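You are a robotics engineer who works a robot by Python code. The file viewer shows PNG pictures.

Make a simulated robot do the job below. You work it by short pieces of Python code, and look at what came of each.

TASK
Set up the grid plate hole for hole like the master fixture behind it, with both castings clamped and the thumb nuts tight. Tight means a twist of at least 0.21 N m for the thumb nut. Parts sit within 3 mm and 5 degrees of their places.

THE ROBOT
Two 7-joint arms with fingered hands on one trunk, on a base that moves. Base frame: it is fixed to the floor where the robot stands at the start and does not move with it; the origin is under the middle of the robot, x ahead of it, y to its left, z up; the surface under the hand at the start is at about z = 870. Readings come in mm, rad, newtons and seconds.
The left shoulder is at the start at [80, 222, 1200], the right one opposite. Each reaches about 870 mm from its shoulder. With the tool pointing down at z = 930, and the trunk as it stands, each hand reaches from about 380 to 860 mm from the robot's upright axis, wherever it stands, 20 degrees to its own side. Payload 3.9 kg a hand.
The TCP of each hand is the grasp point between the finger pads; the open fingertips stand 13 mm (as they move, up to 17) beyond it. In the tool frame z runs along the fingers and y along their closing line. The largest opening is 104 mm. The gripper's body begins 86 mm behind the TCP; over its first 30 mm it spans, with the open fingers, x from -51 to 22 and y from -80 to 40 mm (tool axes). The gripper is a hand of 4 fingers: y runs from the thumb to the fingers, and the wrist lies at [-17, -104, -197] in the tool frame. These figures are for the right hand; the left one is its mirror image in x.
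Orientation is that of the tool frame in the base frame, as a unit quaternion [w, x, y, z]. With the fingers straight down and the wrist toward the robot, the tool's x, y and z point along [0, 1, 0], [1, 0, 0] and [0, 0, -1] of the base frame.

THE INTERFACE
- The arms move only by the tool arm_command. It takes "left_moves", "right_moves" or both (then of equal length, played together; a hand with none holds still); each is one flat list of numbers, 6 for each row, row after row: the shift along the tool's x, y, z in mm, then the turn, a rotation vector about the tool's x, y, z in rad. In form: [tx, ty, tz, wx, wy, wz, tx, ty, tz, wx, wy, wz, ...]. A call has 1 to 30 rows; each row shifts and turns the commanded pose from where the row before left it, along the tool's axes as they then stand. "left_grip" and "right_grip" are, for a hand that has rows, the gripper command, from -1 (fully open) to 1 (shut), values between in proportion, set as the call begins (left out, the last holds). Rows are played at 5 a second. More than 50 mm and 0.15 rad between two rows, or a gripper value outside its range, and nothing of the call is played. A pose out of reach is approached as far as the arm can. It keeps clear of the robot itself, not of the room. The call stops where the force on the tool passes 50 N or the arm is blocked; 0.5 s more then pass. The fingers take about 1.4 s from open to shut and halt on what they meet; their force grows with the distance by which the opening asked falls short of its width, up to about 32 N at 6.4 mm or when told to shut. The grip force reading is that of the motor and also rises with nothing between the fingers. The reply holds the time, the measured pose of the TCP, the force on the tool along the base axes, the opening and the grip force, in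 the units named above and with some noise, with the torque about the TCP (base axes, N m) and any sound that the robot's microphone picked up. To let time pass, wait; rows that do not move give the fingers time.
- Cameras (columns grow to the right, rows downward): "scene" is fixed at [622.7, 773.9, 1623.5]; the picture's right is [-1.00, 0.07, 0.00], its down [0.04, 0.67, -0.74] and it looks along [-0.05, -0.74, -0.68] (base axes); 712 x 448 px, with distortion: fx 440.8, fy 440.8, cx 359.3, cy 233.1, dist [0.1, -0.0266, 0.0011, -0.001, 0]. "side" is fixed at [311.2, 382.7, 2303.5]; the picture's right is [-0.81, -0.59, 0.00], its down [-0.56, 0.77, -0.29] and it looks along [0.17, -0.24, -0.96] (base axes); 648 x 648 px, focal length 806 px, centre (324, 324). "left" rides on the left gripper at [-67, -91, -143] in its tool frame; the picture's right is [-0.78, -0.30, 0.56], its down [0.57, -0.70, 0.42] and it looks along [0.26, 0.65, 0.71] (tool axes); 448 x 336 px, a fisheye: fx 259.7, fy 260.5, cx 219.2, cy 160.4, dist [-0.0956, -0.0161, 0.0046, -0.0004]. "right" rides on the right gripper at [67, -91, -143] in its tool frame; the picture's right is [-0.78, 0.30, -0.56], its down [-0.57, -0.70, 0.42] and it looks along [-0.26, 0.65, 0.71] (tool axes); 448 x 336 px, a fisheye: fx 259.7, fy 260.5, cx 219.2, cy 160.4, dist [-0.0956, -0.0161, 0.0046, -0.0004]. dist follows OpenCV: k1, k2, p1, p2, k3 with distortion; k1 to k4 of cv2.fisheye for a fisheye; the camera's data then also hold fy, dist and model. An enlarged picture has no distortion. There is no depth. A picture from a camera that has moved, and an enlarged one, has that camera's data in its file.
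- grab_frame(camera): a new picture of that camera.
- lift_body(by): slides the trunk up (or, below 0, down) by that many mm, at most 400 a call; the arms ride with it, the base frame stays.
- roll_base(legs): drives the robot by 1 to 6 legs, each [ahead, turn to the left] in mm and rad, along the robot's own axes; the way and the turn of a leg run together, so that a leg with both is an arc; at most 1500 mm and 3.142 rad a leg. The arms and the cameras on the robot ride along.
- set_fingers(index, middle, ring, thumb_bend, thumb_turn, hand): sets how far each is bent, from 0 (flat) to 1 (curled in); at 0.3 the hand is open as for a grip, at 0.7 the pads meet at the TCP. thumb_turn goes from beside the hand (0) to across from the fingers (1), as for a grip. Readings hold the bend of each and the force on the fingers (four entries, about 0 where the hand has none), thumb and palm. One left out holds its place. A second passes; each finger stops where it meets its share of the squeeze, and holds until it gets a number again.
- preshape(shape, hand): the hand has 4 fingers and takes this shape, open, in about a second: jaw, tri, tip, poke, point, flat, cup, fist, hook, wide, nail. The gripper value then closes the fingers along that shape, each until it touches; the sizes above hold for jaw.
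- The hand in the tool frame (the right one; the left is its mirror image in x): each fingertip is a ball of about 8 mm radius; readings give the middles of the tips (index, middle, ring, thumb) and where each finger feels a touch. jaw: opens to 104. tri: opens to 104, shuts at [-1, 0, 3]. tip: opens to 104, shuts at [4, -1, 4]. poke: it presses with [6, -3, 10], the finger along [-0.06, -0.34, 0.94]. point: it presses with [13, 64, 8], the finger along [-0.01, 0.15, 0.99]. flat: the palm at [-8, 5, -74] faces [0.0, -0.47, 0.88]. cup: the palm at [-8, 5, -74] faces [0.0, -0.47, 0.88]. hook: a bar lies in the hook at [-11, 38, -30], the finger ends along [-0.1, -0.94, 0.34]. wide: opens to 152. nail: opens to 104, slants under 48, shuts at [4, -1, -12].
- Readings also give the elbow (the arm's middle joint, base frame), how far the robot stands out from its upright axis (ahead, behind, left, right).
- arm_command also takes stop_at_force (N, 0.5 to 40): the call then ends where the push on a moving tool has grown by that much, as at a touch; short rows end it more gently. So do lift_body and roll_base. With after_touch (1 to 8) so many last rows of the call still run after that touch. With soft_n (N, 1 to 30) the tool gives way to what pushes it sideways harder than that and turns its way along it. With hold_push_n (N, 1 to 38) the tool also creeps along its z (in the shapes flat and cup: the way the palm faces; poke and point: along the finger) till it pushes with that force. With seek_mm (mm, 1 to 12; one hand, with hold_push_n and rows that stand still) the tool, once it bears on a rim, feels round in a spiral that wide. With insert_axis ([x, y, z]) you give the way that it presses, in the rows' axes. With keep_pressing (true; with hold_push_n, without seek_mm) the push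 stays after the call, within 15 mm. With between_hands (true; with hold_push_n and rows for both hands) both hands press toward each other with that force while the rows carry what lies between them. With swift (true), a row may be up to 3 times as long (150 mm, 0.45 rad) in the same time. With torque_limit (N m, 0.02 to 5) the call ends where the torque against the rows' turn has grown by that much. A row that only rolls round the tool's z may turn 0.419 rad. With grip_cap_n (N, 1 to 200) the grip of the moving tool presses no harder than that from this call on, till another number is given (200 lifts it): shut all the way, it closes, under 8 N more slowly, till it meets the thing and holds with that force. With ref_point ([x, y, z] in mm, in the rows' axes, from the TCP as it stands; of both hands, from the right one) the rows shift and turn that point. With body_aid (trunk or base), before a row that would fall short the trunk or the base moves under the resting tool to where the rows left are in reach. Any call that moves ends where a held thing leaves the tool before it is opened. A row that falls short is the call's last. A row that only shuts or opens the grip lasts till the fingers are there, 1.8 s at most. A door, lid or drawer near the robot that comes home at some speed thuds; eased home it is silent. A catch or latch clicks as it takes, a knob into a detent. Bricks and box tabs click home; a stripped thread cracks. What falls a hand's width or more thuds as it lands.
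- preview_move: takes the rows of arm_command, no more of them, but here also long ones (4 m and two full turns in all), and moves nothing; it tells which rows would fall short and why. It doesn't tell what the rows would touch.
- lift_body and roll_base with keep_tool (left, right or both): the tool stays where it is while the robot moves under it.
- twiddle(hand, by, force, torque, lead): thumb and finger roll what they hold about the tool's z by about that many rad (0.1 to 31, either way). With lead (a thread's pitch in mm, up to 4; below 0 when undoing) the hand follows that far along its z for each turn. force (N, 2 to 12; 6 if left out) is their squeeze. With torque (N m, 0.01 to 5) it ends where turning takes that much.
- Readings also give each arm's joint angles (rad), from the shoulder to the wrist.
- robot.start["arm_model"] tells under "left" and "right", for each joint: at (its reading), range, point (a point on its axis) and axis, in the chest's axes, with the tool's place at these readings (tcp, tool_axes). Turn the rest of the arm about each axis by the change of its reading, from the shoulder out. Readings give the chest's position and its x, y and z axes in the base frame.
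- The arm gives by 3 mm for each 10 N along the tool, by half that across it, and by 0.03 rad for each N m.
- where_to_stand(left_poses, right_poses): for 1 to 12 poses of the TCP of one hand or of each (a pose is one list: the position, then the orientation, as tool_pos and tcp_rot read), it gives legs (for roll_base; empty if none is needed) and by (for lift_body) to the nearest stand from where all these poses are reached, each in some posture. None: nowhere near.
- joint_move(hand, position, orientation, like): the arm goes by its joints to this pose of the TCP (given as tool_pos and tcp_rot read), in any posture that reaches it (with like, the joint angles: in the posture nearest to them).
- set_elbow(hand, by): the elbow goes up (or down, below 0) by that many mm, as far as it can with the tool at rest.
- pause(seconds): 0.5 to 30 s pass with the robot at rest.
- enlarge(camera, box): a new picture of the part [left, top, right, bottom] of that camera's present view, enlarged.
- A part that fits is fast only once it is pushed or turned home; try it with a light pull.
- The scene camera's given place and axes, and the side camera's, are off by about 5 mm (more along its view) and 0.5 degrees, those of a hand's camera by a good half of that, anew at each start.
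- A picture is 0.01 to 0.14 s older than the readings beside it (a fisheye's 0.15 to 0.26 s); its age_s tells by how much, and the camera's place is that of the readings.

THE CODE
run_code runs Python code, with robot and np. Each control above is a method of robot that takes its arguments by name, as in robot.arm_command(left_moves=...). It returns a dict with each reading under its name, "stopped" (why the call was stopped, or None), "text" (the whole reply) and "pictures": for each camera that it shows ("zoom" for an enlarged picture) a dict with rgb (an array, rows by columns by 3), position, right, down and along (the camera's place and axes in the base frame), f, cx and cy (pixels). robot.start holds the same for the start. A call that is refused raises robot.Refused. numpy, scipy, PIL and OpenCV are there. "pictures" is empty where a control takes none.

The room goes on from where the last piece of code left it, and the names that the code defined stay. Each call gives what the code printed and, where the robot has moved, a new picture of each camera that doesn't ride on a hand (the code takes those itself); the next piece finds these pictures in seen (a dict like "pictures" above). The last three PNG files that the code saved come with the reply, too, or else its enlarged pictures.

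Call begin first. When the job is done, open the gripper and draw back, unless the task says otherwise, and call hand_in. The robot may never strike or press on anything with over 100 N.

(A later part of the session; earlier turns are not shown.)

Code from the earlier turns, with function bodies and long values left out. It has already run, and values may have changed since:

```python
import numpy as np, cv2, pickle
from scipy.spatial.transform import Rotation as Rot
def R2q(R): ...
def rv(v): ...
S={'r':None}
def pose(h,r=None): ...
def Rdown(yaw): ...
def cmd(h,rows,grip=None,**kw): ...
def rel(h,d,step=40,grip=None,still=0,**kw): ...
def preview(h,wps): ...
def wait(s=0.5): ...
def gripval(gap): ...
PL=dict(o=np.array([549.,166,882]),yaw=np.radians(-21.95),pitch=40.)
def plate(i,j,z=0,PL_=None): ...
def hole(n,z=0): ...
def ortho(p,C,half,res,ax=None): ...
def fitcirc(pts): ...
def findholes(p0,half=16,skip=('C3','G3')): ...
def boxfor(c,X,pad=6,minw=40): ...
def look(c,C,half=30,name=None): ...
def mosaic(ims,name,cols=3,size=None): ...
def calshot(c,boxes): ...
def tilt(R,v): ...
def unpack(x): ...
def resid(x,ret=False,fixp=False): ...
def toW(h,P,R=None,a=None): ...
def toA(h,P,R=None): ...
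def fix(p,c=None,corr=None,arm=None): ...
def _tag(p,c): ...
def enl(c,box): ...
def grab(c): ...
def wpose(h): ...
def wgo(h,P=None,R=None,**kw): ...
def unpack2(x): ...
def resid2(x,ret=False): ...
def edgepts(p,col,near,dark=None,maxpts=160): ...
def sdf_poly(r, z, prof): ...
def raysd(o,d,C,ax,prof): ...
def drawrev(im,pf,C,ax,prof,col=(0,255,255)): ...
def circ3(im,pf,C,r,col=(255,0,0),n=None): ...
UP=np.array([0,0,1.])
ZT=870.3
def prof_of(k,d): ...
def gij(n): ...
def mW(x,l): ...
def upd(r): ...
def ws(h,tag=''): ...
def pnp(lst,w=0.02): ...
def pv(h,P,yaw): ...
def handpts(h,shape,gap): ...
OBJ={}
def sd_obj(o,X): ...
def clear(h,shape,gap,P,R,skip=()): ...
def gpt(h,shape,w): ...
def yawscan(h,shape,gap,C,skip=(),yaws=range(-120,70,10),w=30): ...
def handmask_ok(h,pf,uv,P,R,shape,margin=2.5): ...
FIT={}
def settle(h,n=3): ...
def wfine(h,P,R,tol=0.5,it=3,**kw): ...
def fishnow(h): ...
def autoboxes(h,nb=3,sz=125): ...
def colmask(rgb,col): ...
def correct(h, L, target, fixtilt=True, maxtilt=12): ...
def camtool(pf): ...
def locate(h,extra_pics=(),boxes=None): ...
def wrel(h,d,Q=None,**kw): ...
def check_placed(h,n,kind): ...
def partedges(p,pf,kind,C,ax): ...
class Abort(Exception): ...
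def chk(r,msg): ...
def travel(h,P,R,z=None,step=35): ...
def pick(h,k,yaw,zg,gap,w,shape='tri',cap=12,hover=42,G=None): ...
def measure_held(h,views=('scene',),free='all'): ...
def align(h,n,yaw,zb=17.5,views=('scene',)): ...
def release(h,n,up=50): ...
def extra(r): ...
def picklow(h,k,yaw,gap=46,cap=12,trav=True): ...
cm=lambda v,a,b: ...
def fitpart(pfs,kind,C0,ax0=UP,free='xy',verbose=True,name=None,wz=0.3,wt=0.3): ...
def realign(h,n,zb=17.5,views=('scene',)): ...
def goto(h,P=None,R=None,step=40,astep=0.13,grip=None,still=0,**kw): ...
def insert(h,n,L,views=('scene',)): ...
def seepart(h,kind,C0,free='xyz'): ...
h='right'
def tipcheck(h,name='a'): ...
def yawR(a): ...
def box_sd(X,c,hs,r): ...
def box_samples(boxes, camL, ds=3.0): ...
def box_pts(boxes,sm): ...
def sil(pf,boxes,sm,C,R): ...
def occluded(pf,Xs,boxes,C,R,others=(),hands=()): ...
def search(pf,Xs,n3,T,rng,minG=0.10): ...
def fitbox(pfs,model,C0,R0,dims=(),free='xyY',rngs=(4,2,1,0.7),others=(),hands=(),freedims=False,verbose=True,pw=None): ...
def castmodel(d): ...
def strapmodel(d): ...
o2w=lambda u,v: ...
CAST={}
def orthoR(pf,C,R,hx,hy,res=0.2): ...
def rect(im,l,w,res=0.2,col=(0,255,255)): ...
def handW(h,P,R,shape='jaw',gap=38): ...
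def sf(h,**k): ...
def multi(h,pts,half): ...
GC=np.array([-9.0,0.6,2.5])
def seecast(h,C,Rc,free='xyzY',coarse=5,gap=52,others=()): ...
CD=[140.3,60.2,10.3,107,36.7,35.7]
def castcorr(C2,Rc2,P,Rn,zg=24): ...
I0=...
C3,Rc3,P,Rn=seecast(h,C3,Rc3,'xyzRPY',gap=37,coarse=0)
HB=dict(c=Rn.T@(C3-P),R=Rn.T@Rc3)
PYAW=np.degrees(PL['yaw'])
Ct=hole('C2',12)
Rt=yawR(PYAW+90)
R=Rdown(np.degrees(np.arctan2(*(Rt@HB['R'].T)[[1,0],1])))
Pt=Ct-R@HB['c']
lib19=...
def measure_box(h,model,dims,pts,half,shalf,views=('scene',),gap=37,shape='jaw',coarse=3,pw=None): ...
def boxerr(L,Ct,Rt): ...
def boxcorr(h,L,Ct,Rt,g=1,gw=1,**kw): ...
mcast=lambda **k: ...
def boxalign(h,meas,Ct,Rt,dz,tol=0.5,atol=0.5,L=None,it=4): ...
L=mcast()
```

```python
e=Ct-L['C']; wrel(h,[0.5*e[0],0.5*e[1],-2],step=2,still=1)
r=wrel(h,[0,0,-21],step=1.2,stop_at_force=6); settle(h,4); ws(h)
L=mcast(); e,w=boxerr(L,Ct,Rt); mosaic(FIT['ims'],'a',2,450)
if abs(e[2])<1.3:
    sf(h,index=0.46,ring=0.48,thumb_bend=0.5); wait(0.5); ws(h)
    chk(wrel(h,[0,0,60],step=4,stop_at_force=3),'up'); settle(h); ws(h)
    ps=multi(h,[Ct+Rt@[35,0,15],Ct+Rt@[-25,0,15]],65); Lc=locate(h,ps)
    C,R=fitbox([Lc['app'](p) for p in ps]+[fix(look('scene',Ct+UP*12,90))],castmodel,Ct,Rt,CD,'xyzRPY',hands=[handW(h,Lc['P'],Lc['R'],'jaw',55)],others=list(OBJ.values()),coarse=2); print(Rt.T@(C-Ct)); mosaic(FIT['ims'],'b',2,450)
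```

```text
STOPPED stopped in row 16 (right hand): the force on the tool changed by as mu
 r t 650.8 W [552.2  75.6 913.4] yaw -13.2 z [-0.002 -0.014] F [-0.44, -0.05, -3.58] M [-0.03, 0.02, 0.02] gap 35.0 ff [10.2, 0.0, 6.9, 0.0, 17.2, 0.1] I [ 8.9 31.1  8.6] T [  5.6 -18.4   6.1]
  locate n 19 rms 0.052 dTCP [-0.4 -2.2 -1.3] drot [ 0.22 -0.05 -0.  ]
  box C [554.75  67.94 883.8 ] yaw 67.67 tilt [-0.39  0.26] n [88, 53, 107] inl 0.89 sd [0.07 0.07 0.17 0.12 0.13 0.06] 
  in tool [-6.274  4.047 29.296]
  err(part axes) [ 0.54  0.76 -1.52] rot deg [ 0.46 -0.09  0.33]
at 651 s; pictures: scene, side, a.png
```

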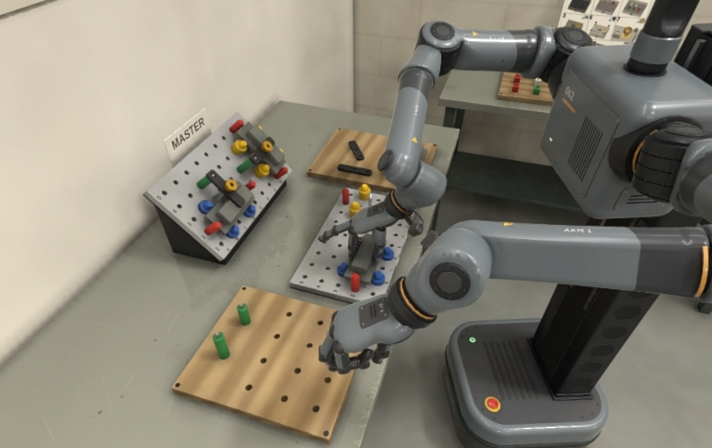

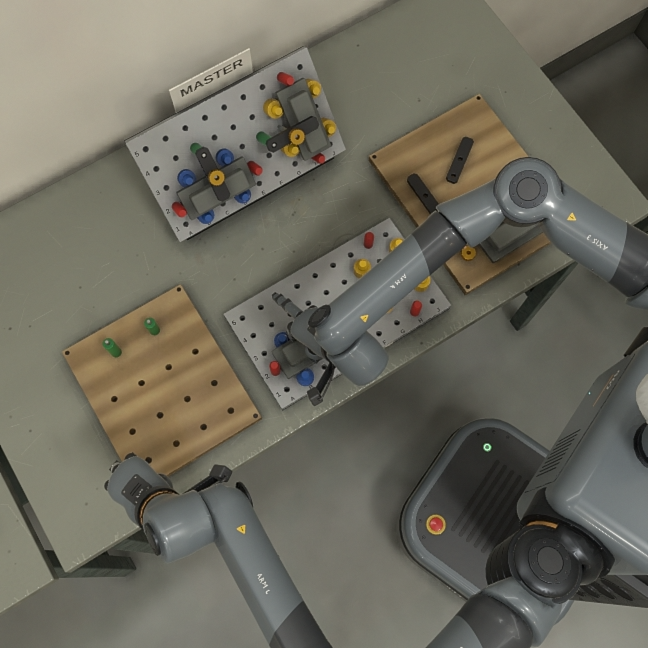

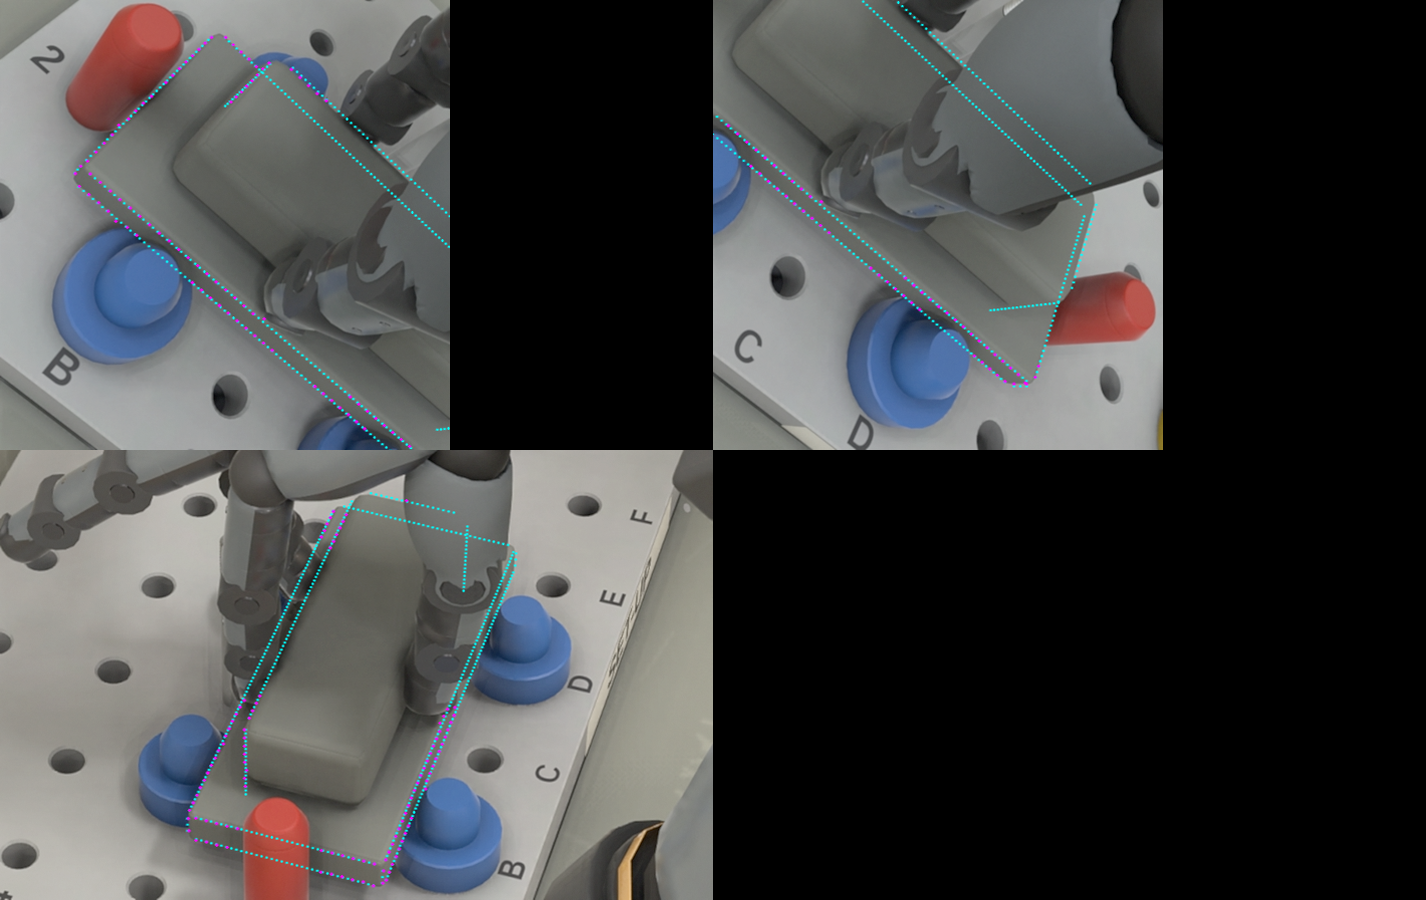

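```python
wrel(h,[-0.2,0.4,-2.0],step=0.7,still=4); ws(h)
L=mcast(); e,w=boxerr(L,Ct,Rt)
def relcast(Ct,Rt):
    sf(h,index=0.46,ring=0.48,thumb_bend=0.5); wait(0.5); ws(h)
    chk(wrel(h,[0,0,60],step=4,stop_at_force=3),'up'); settle(h); ws(h)
    ps=multi(h,[Ct+Rt@[35,0,15],Ct+Rt@[-25,0,15]],65); Lc=locate(h,ps)
    C,R=fitbox([Lc['app'](p) for p in ps]+[fix(look('scene',Ct+UP*12,90))],castmodel,Ct,Rt,CD,'xyzRPY',hands=[handW(h,Lc['P'],Lc['R'],'jaw',55)],others=list(OBJ.values()),coarse=2); print(Rt.T@(C-Ct)); mosaic(FIT['ims'],'b',2,450)
if abs(e[2])<1.3: relcast(Ct,Rt)
```

```text
r t 652.3 W [551.9  75.6 913.1] yaw -13.2 z [-0.002 -0.014] F [1.92, -0.31, 2.72] M [0.02, -0.1, 0.05] gap 35.0 ff [11.3, 0.0, 7.9, 0.0, 16.8, 0.0] I [ 8.9 31.1  8.6] T [  5.6 -18.4   6.1]
  locate n 18 rms 0.048 dTCP [-0.3 -1.  -1.4] drot [ 0.3  -0.04  0.04]
  box C [554.72  67.95 883.77] yaw 67.67 tilt [-0.37  0.26] n [87, 53, 105] inl 0.90 sd [0.07 0.06 0.15 0.11 0.13 0.05] 
  in tool [-6.278  4.24  28.91 ]
  err(part axes) [ 0.53  0.74 -1.49] rot deg [ 0.44 -0.1   0.32]
at 652 s; pictures: scene, side, 1458_zoom.png, 1459_zoom.png, 1460_zoom.png
```

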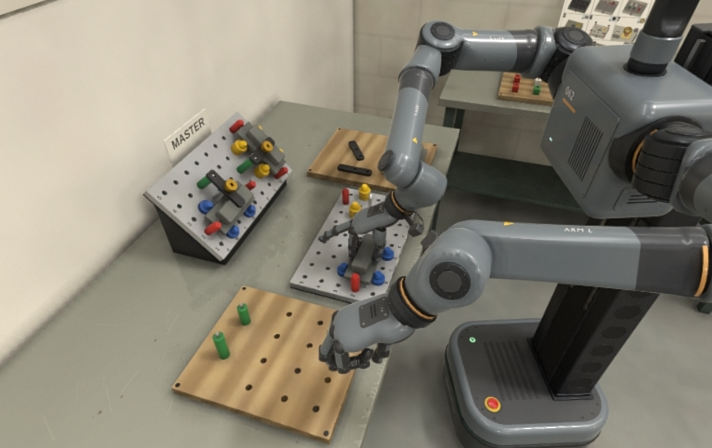

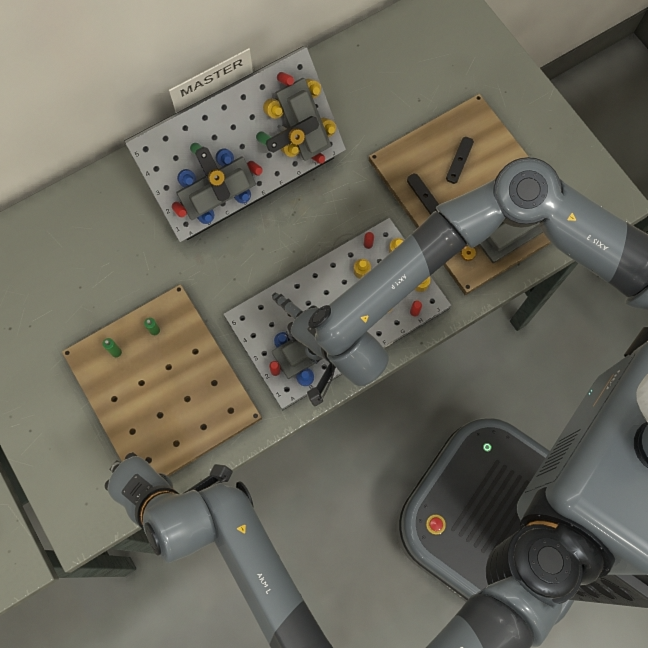

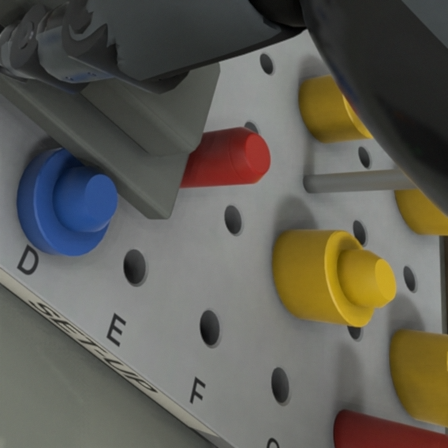

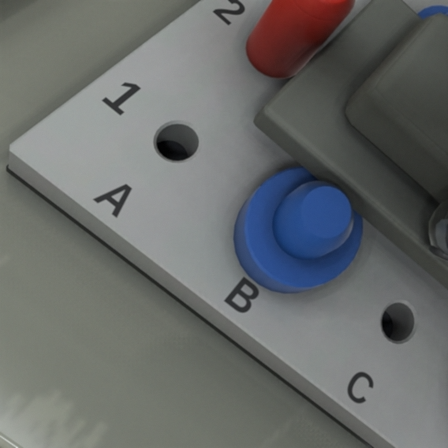

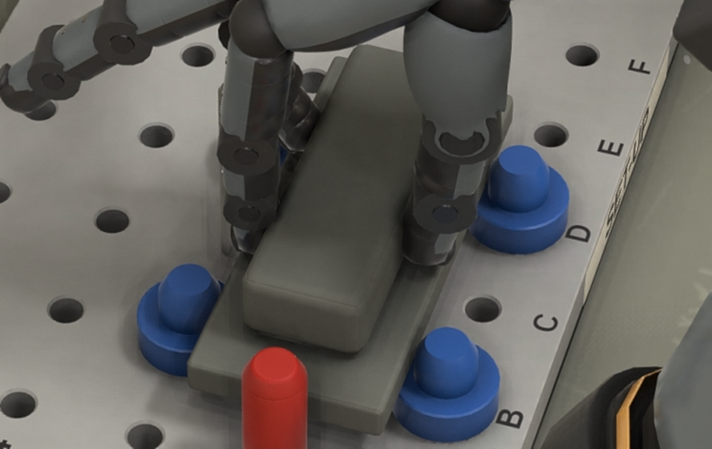

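```python
wrel(h,[-0.3,0,0.7],still=2); relcast(Ct,Rt)
OBJ['cast1a']=('box',Ct+UP*5.5,Rt,(70,30,5.5)); OBJ['cast1b']=('box',Ct+UP*18,Rt,(54,18.5,18))
```

```text
sf {'index': 0.46, 'ring': 0.48, 'thumb_bend': 0.5} [0.34, 0.0, 0.48, 0.45, 1.0] [[10.8, 50.5, 5.4], [-10.8, 105.7, -18.7], [-33.1, 36.2, 1.2], [-1.0, -35.6, 2.8]] ff [0.0, 0.0, 0.1, 0.0, 0.0, 0.0] F [-0.1, 0.1, -0.1] [0.01, 0.01, 0.0]
 r t 654.8 W [550.6  77.6 910.7] yaw -13.2 z [-0.002 -0.014] F [0.23, 0.07, -0.48] M [0.03, 0.03, 0.0] gap 75.3 ff [0.0, 0.1, 0.0, 0.0, 0.1, 0.0] I [12.4 55.4  3.5] T [ -0.7 -34.8   3.1]
 r t 659.0 W [550.1  76.  970. ] yaw -13.2 z [-0.002 -0.014] F [0.13, -0.11, 0.24] M [0.02, -0.02, -0.01] gap 59.2 ff [0.0, 0.0, 0.0, 0.1, 0.0, 0.1] I [10.3 37.4  4.3] T [ -0.7 -34.8   3.1]
  locate n 24 rms 0.047 dTCP [ 0.5 -0.2 -1. ] drot [ 0.24 -0.06  0.01]
  box C [554.04  67.54 883.32] yaw 68.87 tilt [-0.51  0.14] n [123, 94, 193] inl 0.89 sd [0.04 0.07 0.11 0.08 0.08 0.03] 
[-1.179 -0.258  1.043]
at 659 s; pictures: scene, side, b.png
```

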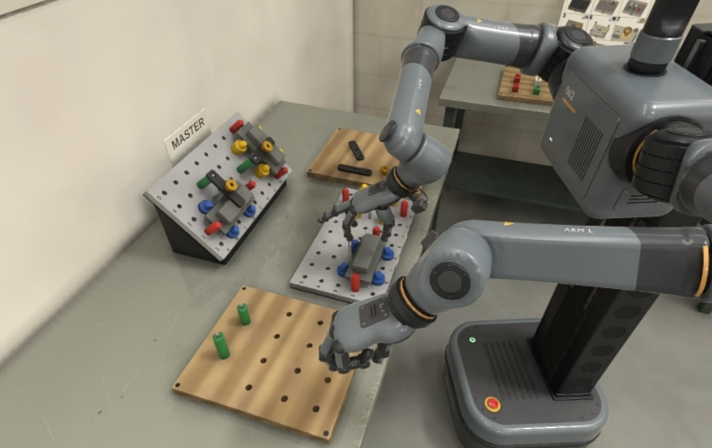

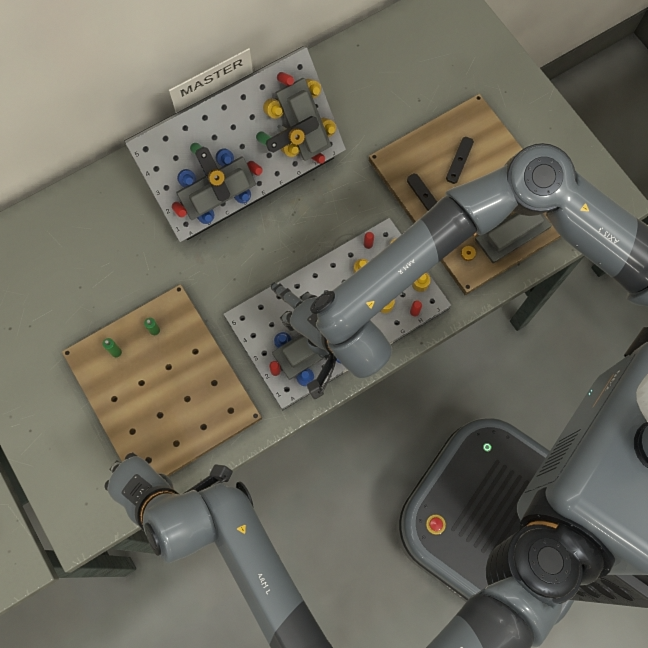

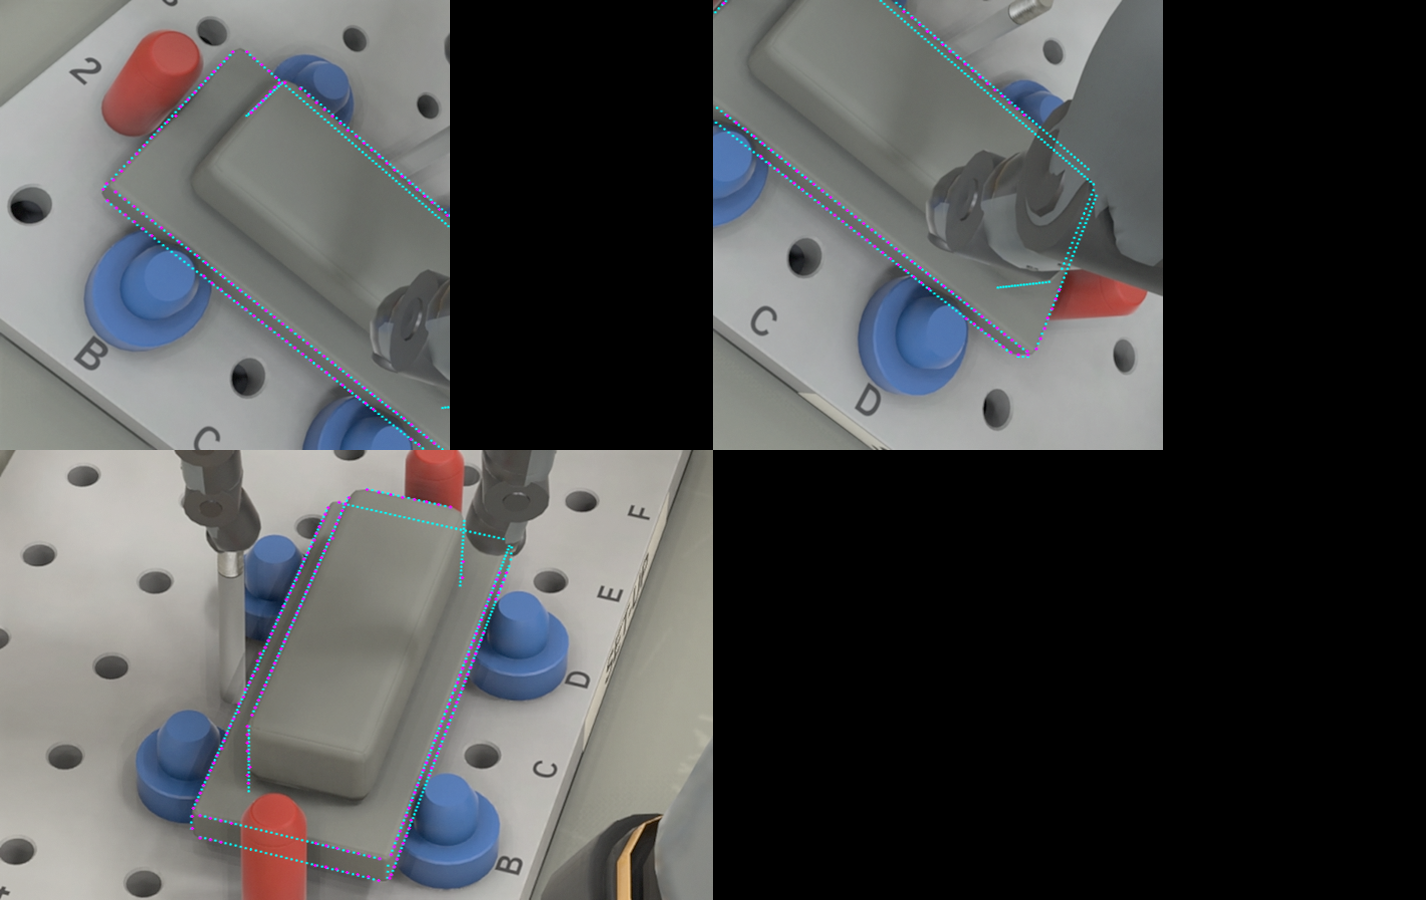

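```python
k='cn'; C,Rc=CAST[k]; yw=np.degrees(np.arctan2(Rc[1,0],Rc[0,0]))-90; R=Rdown(yw); Pg=C+UP*24-R@GC
print(pv(h,Pg,yw))
travel(h,Pg,R,z=1020); sf(h,index=0.49,ring=0.5,thumb_bend=0.5); chk(wgo(h,Pg+UP*36,R,step=15,still=3),'hover'); ws(h); print(S['r']['right_elbow'])
C2,Rc2,P,Rn=seecast(h,C,Rc); print(C2-C); d,Q=castcorr(C2,Rc2,P,Rn)
if np.linalg.norm(d[:2])>7: raise Abort('off')
wrel(h,[d[0],d[1],0],Q,step=5,still=1); chk(wrel(h,[0,0,d[2]+2],step=5,stop_at_force=4),'desc'); settle(h); ws(h)
C2,Rc2,P,Rn=seecast(h,C2,Rc2); d,Q=castcorr(C2,Rc2,P,Rn)
if np.linalg.norm(d)>6: raise Abort('off')
wrel(h,[0.7*d[0],0.7*d[1],0.6*d[2]],step=3,still=2)
sf(h,index=0.7,ring=0.7,thumb_bend=0.7); wait(1); ws(h)
r=wrel(h,[0,0,8],step=1.5,still=4); ws(h); chk(wrel(h,[0,0,25],step=5,still=3),'up'); ws(h); print(S['r']['right_fingertips'])
P,Rn=wpose(h); C3,Rc3,P,Rn=seecast(h,P+Rn@HB['c'],Rn@HB['R'],'xyzY',gap=37); C3,Rc3,P,Rn=seecast(h,C3,Rc3,'xyzY',gap=37); C3,Rc3,P,Rn=seecast(h,C3,Rc3,'xyzRPY',gap=37,coarse=0)
HB.update(c=Rn.T@(C3-P),R=Rn.T@Rc3); print(HB['c'],np.degrees(Rot.from_matrix(HB['R']@np.diag([1,-1,-1.])).as_rotvec()))
mosaic(FIT['ims']+[look('scene',C3+UP*30,90)],'a',3,390)
Ct=hole('H3',26.8); Rt=yawR(PYAW+180); yw=np.degrees(np.arctan2(*(Rt@HB['R'].T)[[1,0],1])); Pt=Ct-Rdown(yw)@HB['c']; print(yw,pv(h,Pt,yw))
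```

```text
every row is in reach
  sf {'index': 0.49, 'ring': 0.5, 'thumb_bend': 0.5} [0.49, 0.0, 0.5, 0.56, 1.0] [[10.2, 34.5, 3.3], [-11.1, 104.8, -18.8], [-31.8, 34.6, 1.1], [-0.7, -34.8, 3.1]] ff [0.0, 0.0, 0.1, 0.1, 0.1, 0.1] F [0.1, -0.4, -0.7] [-0.01, 0.01, -0.01]
 r t 666.6 W [ 381.6 -335.8  934.2] yaw -21.0 z [-0.005  0.002] F [0.18, -0.4, -0.13] M [0.03, 0.02, -0.03] gap 55.6 ff [0.0, 0.1, 0.0, 0.1, 0.0, 0.0] I [10.2 34.5  3.3] T [ -0.7 -34.8   3.1]
[22.9, -497.9, 1271.7]
  box C [ 377.96 -345.02  867.95] yaw 68.85 tilt [0. 0.] n [149, 114] inl 0.92 sd [0.05 0.05 0.15 0.03] 
[-0.019  0.431 -2.352]
  d [ -0.56   -1.051 -39.611] dyaw -0.24
 r t 669.9 W [ 381.7 -336.2  897.1] yaw -21.4 z [-0.002  0.002] F [-0.24, 0.13, -0.28] M [0.0, -0.01, 0.01] gap 55.6 ff [0.0, 0.1, 0.0, 0.0, 0.0, 0.1] I [10.2 34.5  3.3] T [ -0.7 -34.8   3.1]
  box C [ 379.17 -344.97  869.59] yaw 68.75 tilt [0. 0.] n [111, 54] inl 0.91 sd [0.07 0.05 0.15 0.03] 
  d [-0.709  1.199 -2.42 ] dyaw 0.25
  sf {'index': 0.7, 'ring': 0.7, 'thumb_bend': 0.7} [0.5, 0.0, 0.54, 0.37, 1.0] [[9.4, 28.0, 8.1], [-11.1, 104.8, -18.8], [-32.9, 26.2, 4.4], [2.5, -20.8, 5.8]] ff [6.2, 0.0, 7.8, 0.0, 15.7, 0.0] F [-2.4, 0.1, 5.7] [-0.01, -0.05, 0.22]
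 r t 672.7 W [ 381.4 -335.5  897.8] yaw -21.1 z [-0.001  0.   ] F [-2.19, -0.61, 6.14] M [0.0, -0.04, 0.17] gap 35.1 ff [6.4, 0.0, 7.8, 0.0, 15.8, 0.0] I [ 9.4 28.   8.1] T [  2.5 -20.8   5.8]
 r t 674.8 W [ 383.2 -335.6  900.8] yaw -21.5 z [-0.004  0.004] F [-0.29, 0.03, -5.36] M [0.05, 0.02, -0.01] gap 35.2 ff [8.1, 0.0, 5.9, 0.0, 13.8, 0.0] I [ 9.2 29.   7.4] T [  4.4 -20.9   6.3]
 r t 676.8 W [ 382.1 -335.7  928.8] yaw -21.5 z [-0.004  0.004] F [-0.1, -0.43, -5.4] M [0.08, -0.04, 0.02] gap 35.2 ff [8.1, 0.0, 5.8, 0.1, 13.9, 0.1] I [ 9.2 29.   7.4] T [  4.4 -20.9   6.3]
[[9.2, 29.0, 7.4], [-11.1, 104.8, -18.8], [-32.2, 24.5, 3.8], [4.4, -20.9, 6.3]]
  box C [ 382.78 -342.27  899.45] yaw 61.56 tilt [-0.33 -0.42] n [100, 67] inl 0.92 sd [0.16 0.1  0.41 0.04] 
  box C [ 382.93 -342.4   898.94] yaw 61.57 tilt [-0.33 -0.42] n [103, 68] inl 0.94 sd [0.17 0.11 0.44 0.04] 
  box C [ 383.21 -342.72  898.99] yaw 61.06 tilt [-0.97  1.28] n [103, 68] inl 0.97 sd [0.11 0.08 0.24 0.26 0.15 0.1 ] 
[-7.18   4.014 30.459] [-1.72  -0.763  7.37 ]
75.38089718229769 right hand would fall short: row 1, 2 (row 1: joint 7 at its end (1 is at the shoulder); short by 119.0 mm and 0.785 rad; another posture of the arm reaches the last pose; with body_aid the robot looks for a place from which the rows are in reach)
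at 677 s; pictures: scene, side, a.png
```

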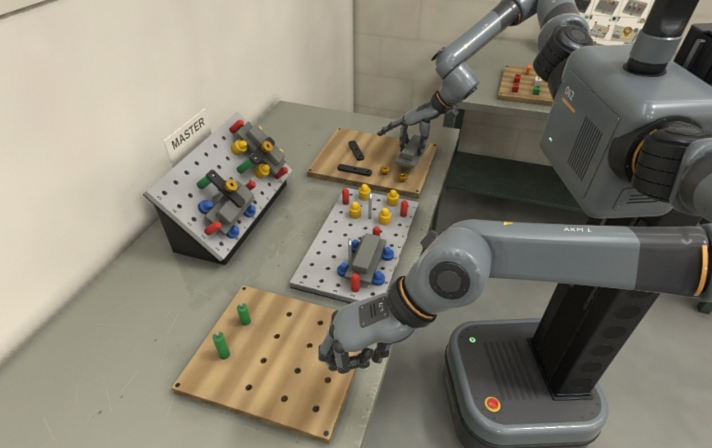

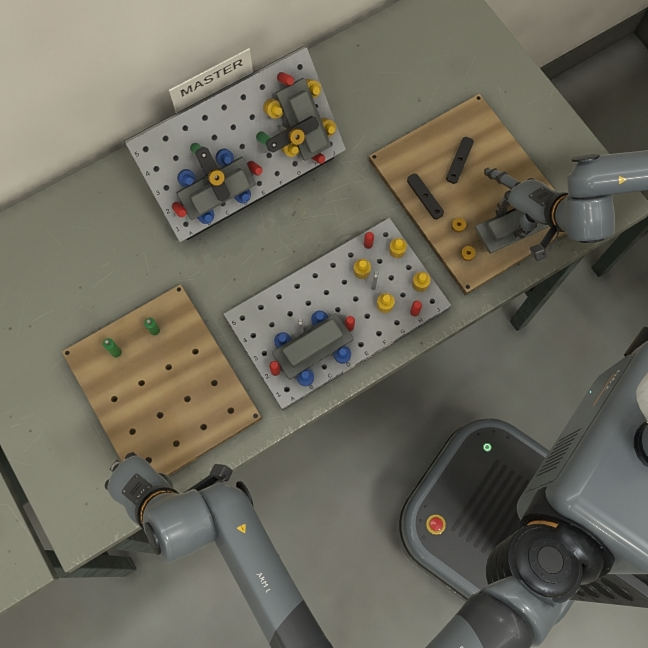

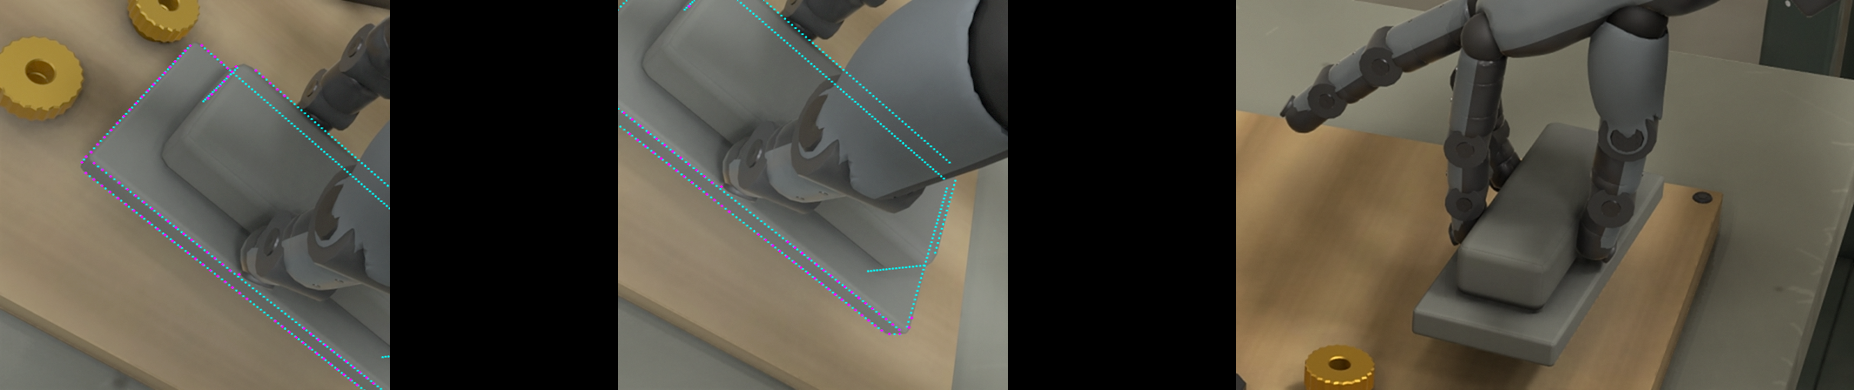

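```python
print(S['r']['right_joint angles'])
wrel(h,[0,0,-20],yawR(6),step=4,astep=0.02,still=1)
r=wrel(h,[0,0,-16],step=1.2,stop_at_force=6); wrel(h,[0,0,-1.2],step=0.6,still=3); ws(h)
sf(h,index=0.48,ring=0.49,thumb_bend=0.5); wait(1); ws(h)
chk(wrel(h,[0,0,40],step=5,stop_at_force=3),'up'); settle(h); ws(h)
C2,Rc2,P,Rn=seecast(h,np.r_[C3[:2],ZT],yawR(68)); C2,Rc2,P,Rn=seecast(h,C2,Rc2); CAST['cn']=(np.r_[C2[:2],ZT],Rc2)
wgo(h,[520,-300,1170],Rdown(0),step=25); ws(h); print(S['r']['right_joint angles'],S['r']['right_elbow'],S['r']['left_joint angles'])
print(robot.start['left_joint angles'],robot.start['right_joint angles'])
```

```text
[1.747, 2.161, -2.1, 2.47, -2.299, 0.93, -1.854]
STOPPED stopped in row 13 (right hand): the force on the tool changed by as mu
 r t 682.8 W [ 380.5 -335.6  899. ] yaw -15.3 z [-0.003 -0.004] F [-0.55, 0.27, 0.04] M [0.0, -0.04, 0.05] gap 35.2 ff [8.1, 0.1, 5.9, 0.0, 14.7, 0.1] I [ 9.  30.5  7.7] T [  4.1 -19.5   6.1]
  sf {'index': 0.48, 'ring': 0.49, 'thumb_bend': 0.5} [0.45, 0.0, 0.49, 0.6, 0.98] [[9.7, 38.0, 5.5], [-11.1, 104.8, -18.8], [-32.7, 35.3, 1.0], [2.7, -27.9, 3.1]] ff [0.1, 0.0, 0.0, 0.1, 0.0, 0.1] F [0.1, -0.2, -0.6] [0.03, 0.0, 0.02]
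 r t 685.1 W [ 381.6 -336.7  896.3] yaw -15.4 z [-0.004 -0.002] F [-0.02, -0.04, 0.2] M [-0.03, 0.04, -0.03] gap 50.3 ff [0.0, 0.0, 0.0, 0.1, 0.0, 0.1] I [10.  34.8  3.6] T [  2.8 -29.    3. ]
 r t 687.7 W [ 383.3 -337.1  936.5] yaw -15.3 z [-0.004 -0.002] F [0.33, -0.05, 0.33] M [0.0, 0.01, 0.01] gap 50.3 ff [0.0, 0.0, 0.0, 0.0, 0.1, 0.1] I [10.  34.8  3.6] T [  2.8 -29.    3. ]
  box C [ 383.71 -344.46  868.46] yaw 67.14 tilt [0. 0.] n [129, 112] inl 0.92 sd [0.06 0.06 0.15 0.03] 
  box C [ 383.73 -344.46  868.44] yaw 67.13 tilt [0. 0.] n [128, 110] inl 0.93 sd [0.06 0.06 0.14 0.03] 
 r t 690.4 W [ 517.3 -299.4 1171. ] yaw -0.4 z [-0.002 -0.001] F [0.2, -0.1, 0.0] M [0.01, 0.0, -0.02] gap 50.3 ff [0.0, 0.0, 0.0, 0.0, 0.0, 0.1] I [10.  34.8  3.6] T [  2.8 -29.    3. ]
[2.009, 1.854, -1.71, 1.923, -1.475, 1.148, -2.648] [123.9, -485.5, 1324.5] [1.587, 1.791, -1.696, 1.929, 1.461, -0.763, 0.574]
[0.525, 1.325, 0.049, 2.211, 1.272, -1.674, 0.745] [1.166, 1.325, -0.469, 2.035, -1.778, 1.705, -2.251]
at 690 s; pictures: scene, side, 1523_zoom.png, 1525_zoom.png, 1527_zoom.png
```

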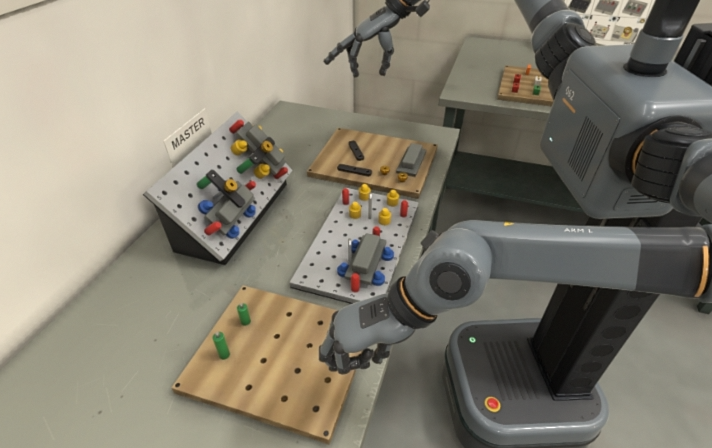

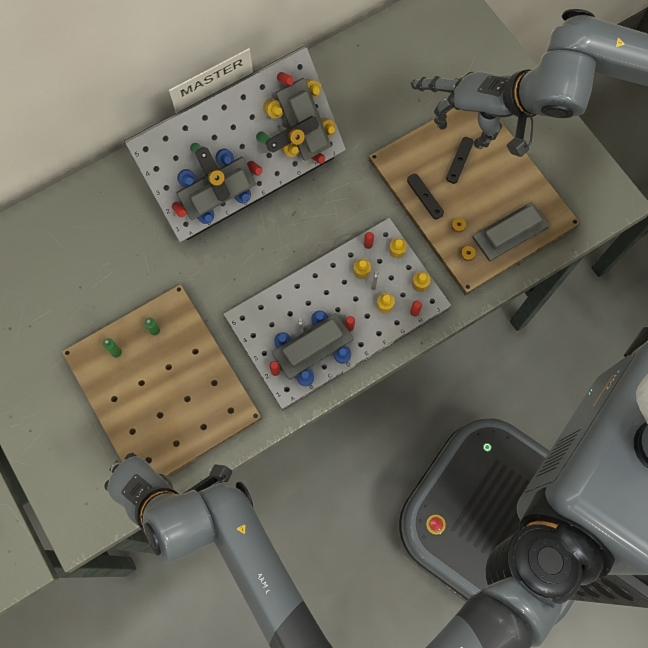

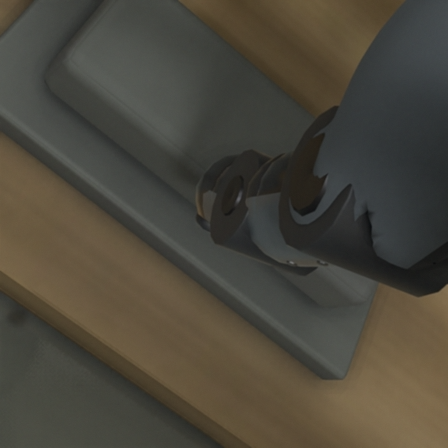

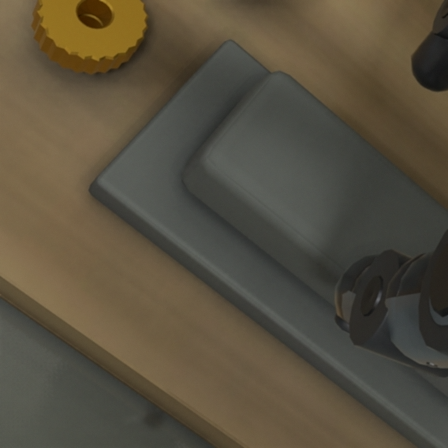

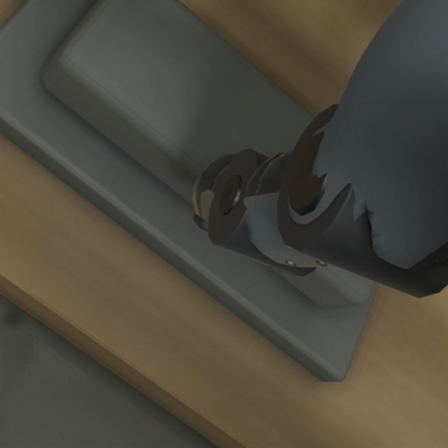

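```python
AM=robot.start['arm_model']
def fk(h,q):
    m=AM[h]; Rr=np.eye(3); t=np.zeros(3); pts=[]
    for p,a,q0,qq in zip(m['point'],m['axis'],m['at'],q):
        p=np.array(p); Q=rv(np.array(a)/np.linalg.norm(a)*(qq-q0)); pts.append(Rr@p+t); t=Rr@(p-Q@p)+t; Rr=Rr@Q
    c=np.array(S['r']['chest position']); return Rr@np.array(m['tcp'])+t+c,Rr@np.array(m['tool_axes']).T,np.array(pts)+c
q0=np.array(S['r']['right_joint angles']); q1=q0.copy(); q1[4]+=np.pi; q1[5]*=-1; q1[6]+=np.pi
for t in np.linspace(0,1,7): P,R,pts=fk(h,q0+(q1-q0)*t); print(P.round(0),R[:,2])
upd(robot.preshape(shape='jaw',hand=h))
P,R=pose(h); r=upd(robot.joint_move(hand=h,position=[float(x) for x in P],orientation=[float(x) for x in R2q(R)],like=[float(x) for x in q1])); ws(h); print(r['stopped'],r['right_joint angles'],r['right_elbow'])
C,Rc=CAST['cn']; yw0=np.degrees(np.arctan2(Rc[1,0],Rc[0,0]))-90; Pg=C+UP*24-Rdown(yw0)@GC
print(preview(h,[toA(h,Pg+UP*110,Rdown(yw0)),toA(h,Pg,Rdown(yw0)),toA(h,Pg+UP*130,Rdown(yw0)),toA(h,Pt+UP*110,Rdown(yw)),toA(h,Pt,Rdown(yw))])['text'])
```

```text
[ 517. -297. 1174.] [ 0.002 -0.005 -1.   ]
[ 535. -172. 1285.] [ 0.119  0.803 -0.584]
[ 570. -173. 1437.] [0.347 0.891 0.291]
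[ 621. -283. 1511.] [0.68  0.195 0.707]
[ 655. -405. 1455.] [ 0.826 -0.519  0.219]
[ 636. -449. 1322.] [ 0.551 -0.552 -0.626]
[ 563. -406. 1209.] [ 0.002 -0.005 -1.   ]
 r t 696.6 W [ 517.7 -298.9 1169.5] yaw -0.5 z [-0.004  0.002] F [0.5, -0.3, -0.3] M [-0.01, 0.01, 0.02] gap 97.2 ff [0.1, 0.0, 0.0, 0.1, 0.0, 0.1] I [13.  59.   2.8] T [  0.4 -60.3   1. ]
None [1.934, 1.892, -1.628, 2.307, 1.513, -1.154, 0.876] [112.9, -490.7, 1320.5]
right hand would fall short: row 1, 2, 3, 4, 5 (row 1: joint 1, 4 at its end (1 is at the shoulder); short by 91.0 mm and 0.175 rad; another posture of the arm reaches the last pose; with body_aid the robot looks for a place from which the rows are in reach)
right fingertips at the last pose, as now bent (base frame): [[513.0, -74.0, 926.0], [536.0, -78.0, 925.0], [559.0, -84.0, 929.0], [495.0, -192.0, 928.0]]
at 697 s; pictures: scene, side
```

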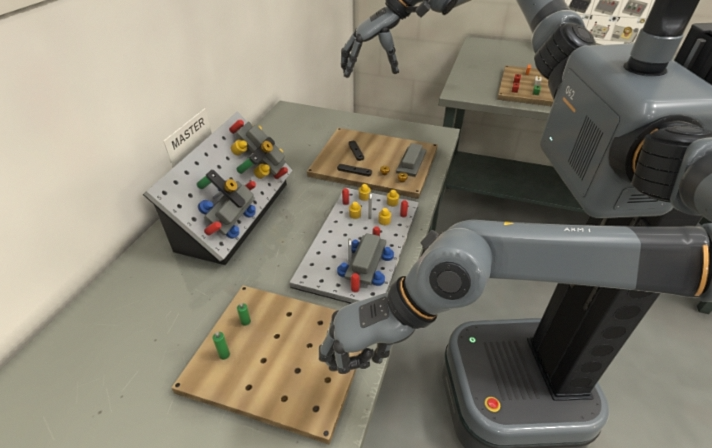

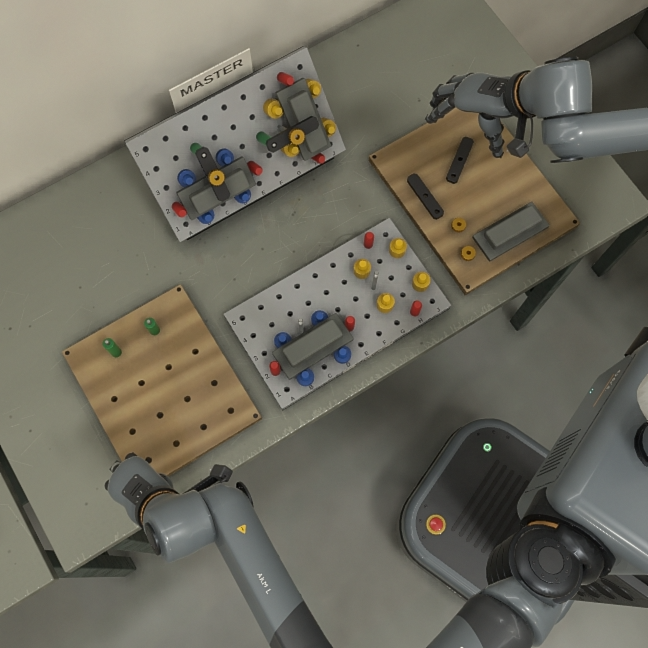

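```python
def pvall():
    print(preview(h,[toA(h,Pg+UP*70,Rdown(yw0)),toA(h,Pg,Rdown(yw0)),toA(h,Pg+UP*60,Rdown(yw0)),toA(h,Pt+UP*110,Rdown(yw)),toA(h,Pt,Rdown(yw))])['text'].split('\n')[0])
upd(robot.lift_body(by=130)); ws(h); ws('left'); print(S['r']['chest position']); 
wgo(h,[500,-300,1130],Rdown(0),step=25); ws(h); print(S['r']['right_joint angles'],S['r']['right_elbow']); pvall()
```

```text
r t 701.4 W [ 518.8 -299.5 1299. ] yaw -0.4 z [-0.002 -0.001] F [0.1, -0.2, -0.3] M [-0.03, 0.03, 0.01] gap 97.2 ff [0.1, 0.0, 0.0, 0.1, 0.1, 0.0] I [13.  59.   2.8] T [  0.4 -60.3   1. ]
 l t 701.4 W [ 598.1  429.1 1184. ] yaw -0.2 z [ 0.001 -0.002] F [-0.2, 0.1, 0.2] M [0.0, -0.02, -0.01] gap 31.1 ff [0.0, 0.1, 0.1, 0.0, 0.0, 0.0] I [-8.9 24.1  3.5] T [  0.3 -25.1   3.3]
[0.7, -1.0, 1330.4]
 r t 703.6 W [ 498.4 -301.  1131.4] yaw 0.2 z [-0.003  0.   ] F [-0.1, -0.1, 0.0] M [0.01, -0.02, -0.01] gap 97.2 ff [0.0, 0.0, 0.0, 0.0, 0.0, 0.0] I [13.  59.   2.8] T [  0.4 -60.3   1. ]
[1.525, 1.904, -1.794, 2.45, 0.929, -0.81, 1.169] [111.3, -498.0, 1429.9]
every row is in reach
at 704 s; pictures: scene, side
```

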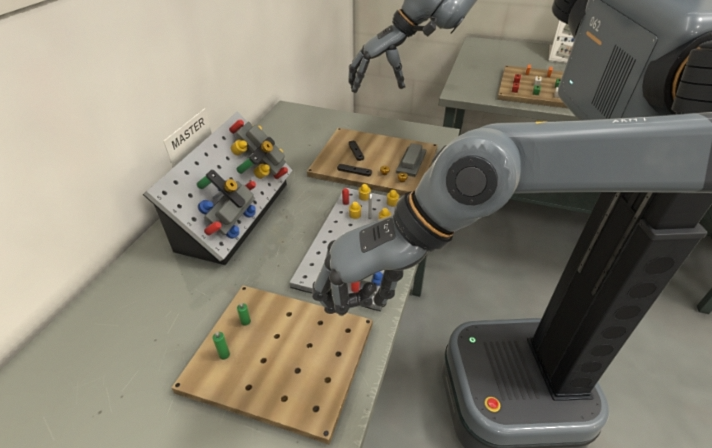

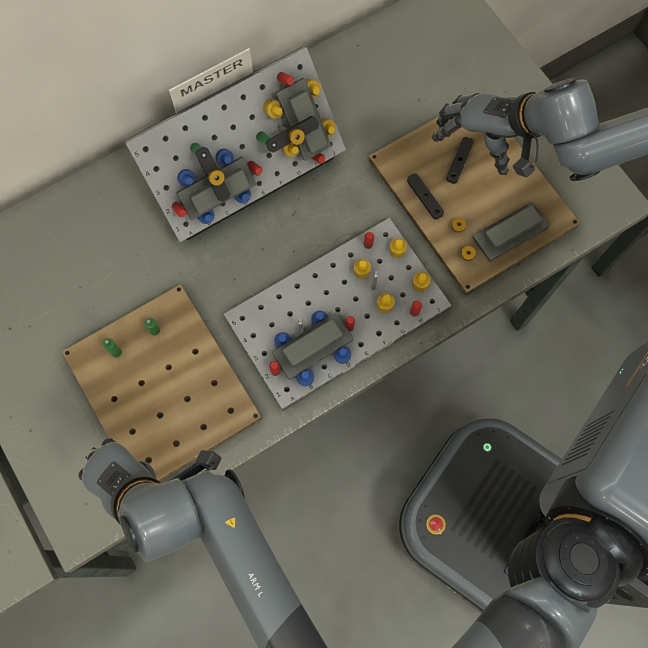

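```python
wgo('left',[600,440,1040],Rdown(0),step=25); ws('left')
cmd(h,[[0]*6],grip=gripval(52)); sf(h,middle=0.0); sf(h,index=0.49,ring=0.5,thumb_bend=0.5)
R=Rdown(yw0)
chk(wgo(h,[470,-320,1010],R,step=20),'a'); print(S['r']['right_joint angles'])
chk(wgo(h,Pg+UP*70,R,step=15),'b'); ws(h); print(S['r']['right_joint angles'])
chk(wgo(h,Pg+UP*36,R,step=10,still=3),'hover'); ws(h); print(S['r']['right_joint angles'],S['r']['right_elbow']); pvall()
C2,Rc2,P,Rn=seecast(h,C,Rc); print(C2-C); d,Q=castcorr(C2,Rc2,P,Rn); mosaic(FIT['ims'],'a',2,450)
```

```text
l t 707.9 W [ 601.6  440.9 1039.4] yaw -0.2 z [ 0.001 -0.002] F [0.1, 0.3, -0.4] M [-0.01, 0.01, 0.02] gap 31.3 ff [0.0, 0.0, 0.1, 0.1, 0.0, 0.0] I [-8.9 24.1  3.5] T [  0.3 -25.1   3.3]
  sf {'middle': 0.0} [0.5, 0.11, 0.5, 0.49, 1.0] [[10.2, 33.4, 3.8], [-11.6, 90.8, -10.6], [-32.4, 34.2, 0.7], [0.4, -35.1, 3.0]] ff [0.0, 0.1, 0.1, 0.1, 0.0, 0.0] F [-0.6, 0.3, -0.2] [-0.01, 0.0, 0.0]
  sf {'index': 0.49, 'ring': 0.5, 'thumb_bend': 0.5} [0.49, 0.0, 0.5, 0.57, 1.0] [[10.0, 35.2, 4.4], [-10.6, 104.6, -18.2], [-32.4, 34.2, 0.7], [0.4, -35.1, 3.0]] ff [0.0, 0.1, 0.0, 0.0, 0.0, 0.1] F [0.3, -0.9, 0.8] [0.01, 0.01, 0.01]
[1.286, 1.703, -1.988, 2.375, 0.347, -0.958, 1.929]
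 r t 716.1 W [ 385.6 -334.9  966.7] yaw -23.2 z [ 0.001 -0.   ] F [0.5, 0.5, -0.2] M [-0.01, -0.03, 0.0] gap 55.0 ff [0.1, 0.1, 0.1, 0.0, 0.0, 0.0] I [10.  35.2  4.4] T [  0.4 -35.1   3. ]
[1.061, 1.826, -2.073, 2.456, -0.038, -0.923, 2.114]
 r t 717.5 W [ 386.1 -337.7  934.1] yaw -22.8 z [ 0.001 -0.   ] F [0.2, 0.01, 0.24] M [-0.02, 0.0, 0.03] gap 55.0 ff [0.0, 0.1, 0.1, 0.0, 0.0, 0.0] I [10.  35.2  4.4] T [  0.4 -35.1   3. ]
[1.129, 1.719, -2.208, 2.351, -0.117, -0.906, 2.224] [143.2, -502.4, 1383.6]
every row is in reach
  box C [ 383.19 -344.73  867.31] yaw 67.12 tilt [0. 0.] n [152, 120] inl 0.86 sd [0.06 0.06 0.14 0.03] 
[-0.542 -0.266 -2.988]
  d [ -0.679   1.821 -39.11 ] dyaw -0.18
at 718 s; pictures: scene, side, a.png
```

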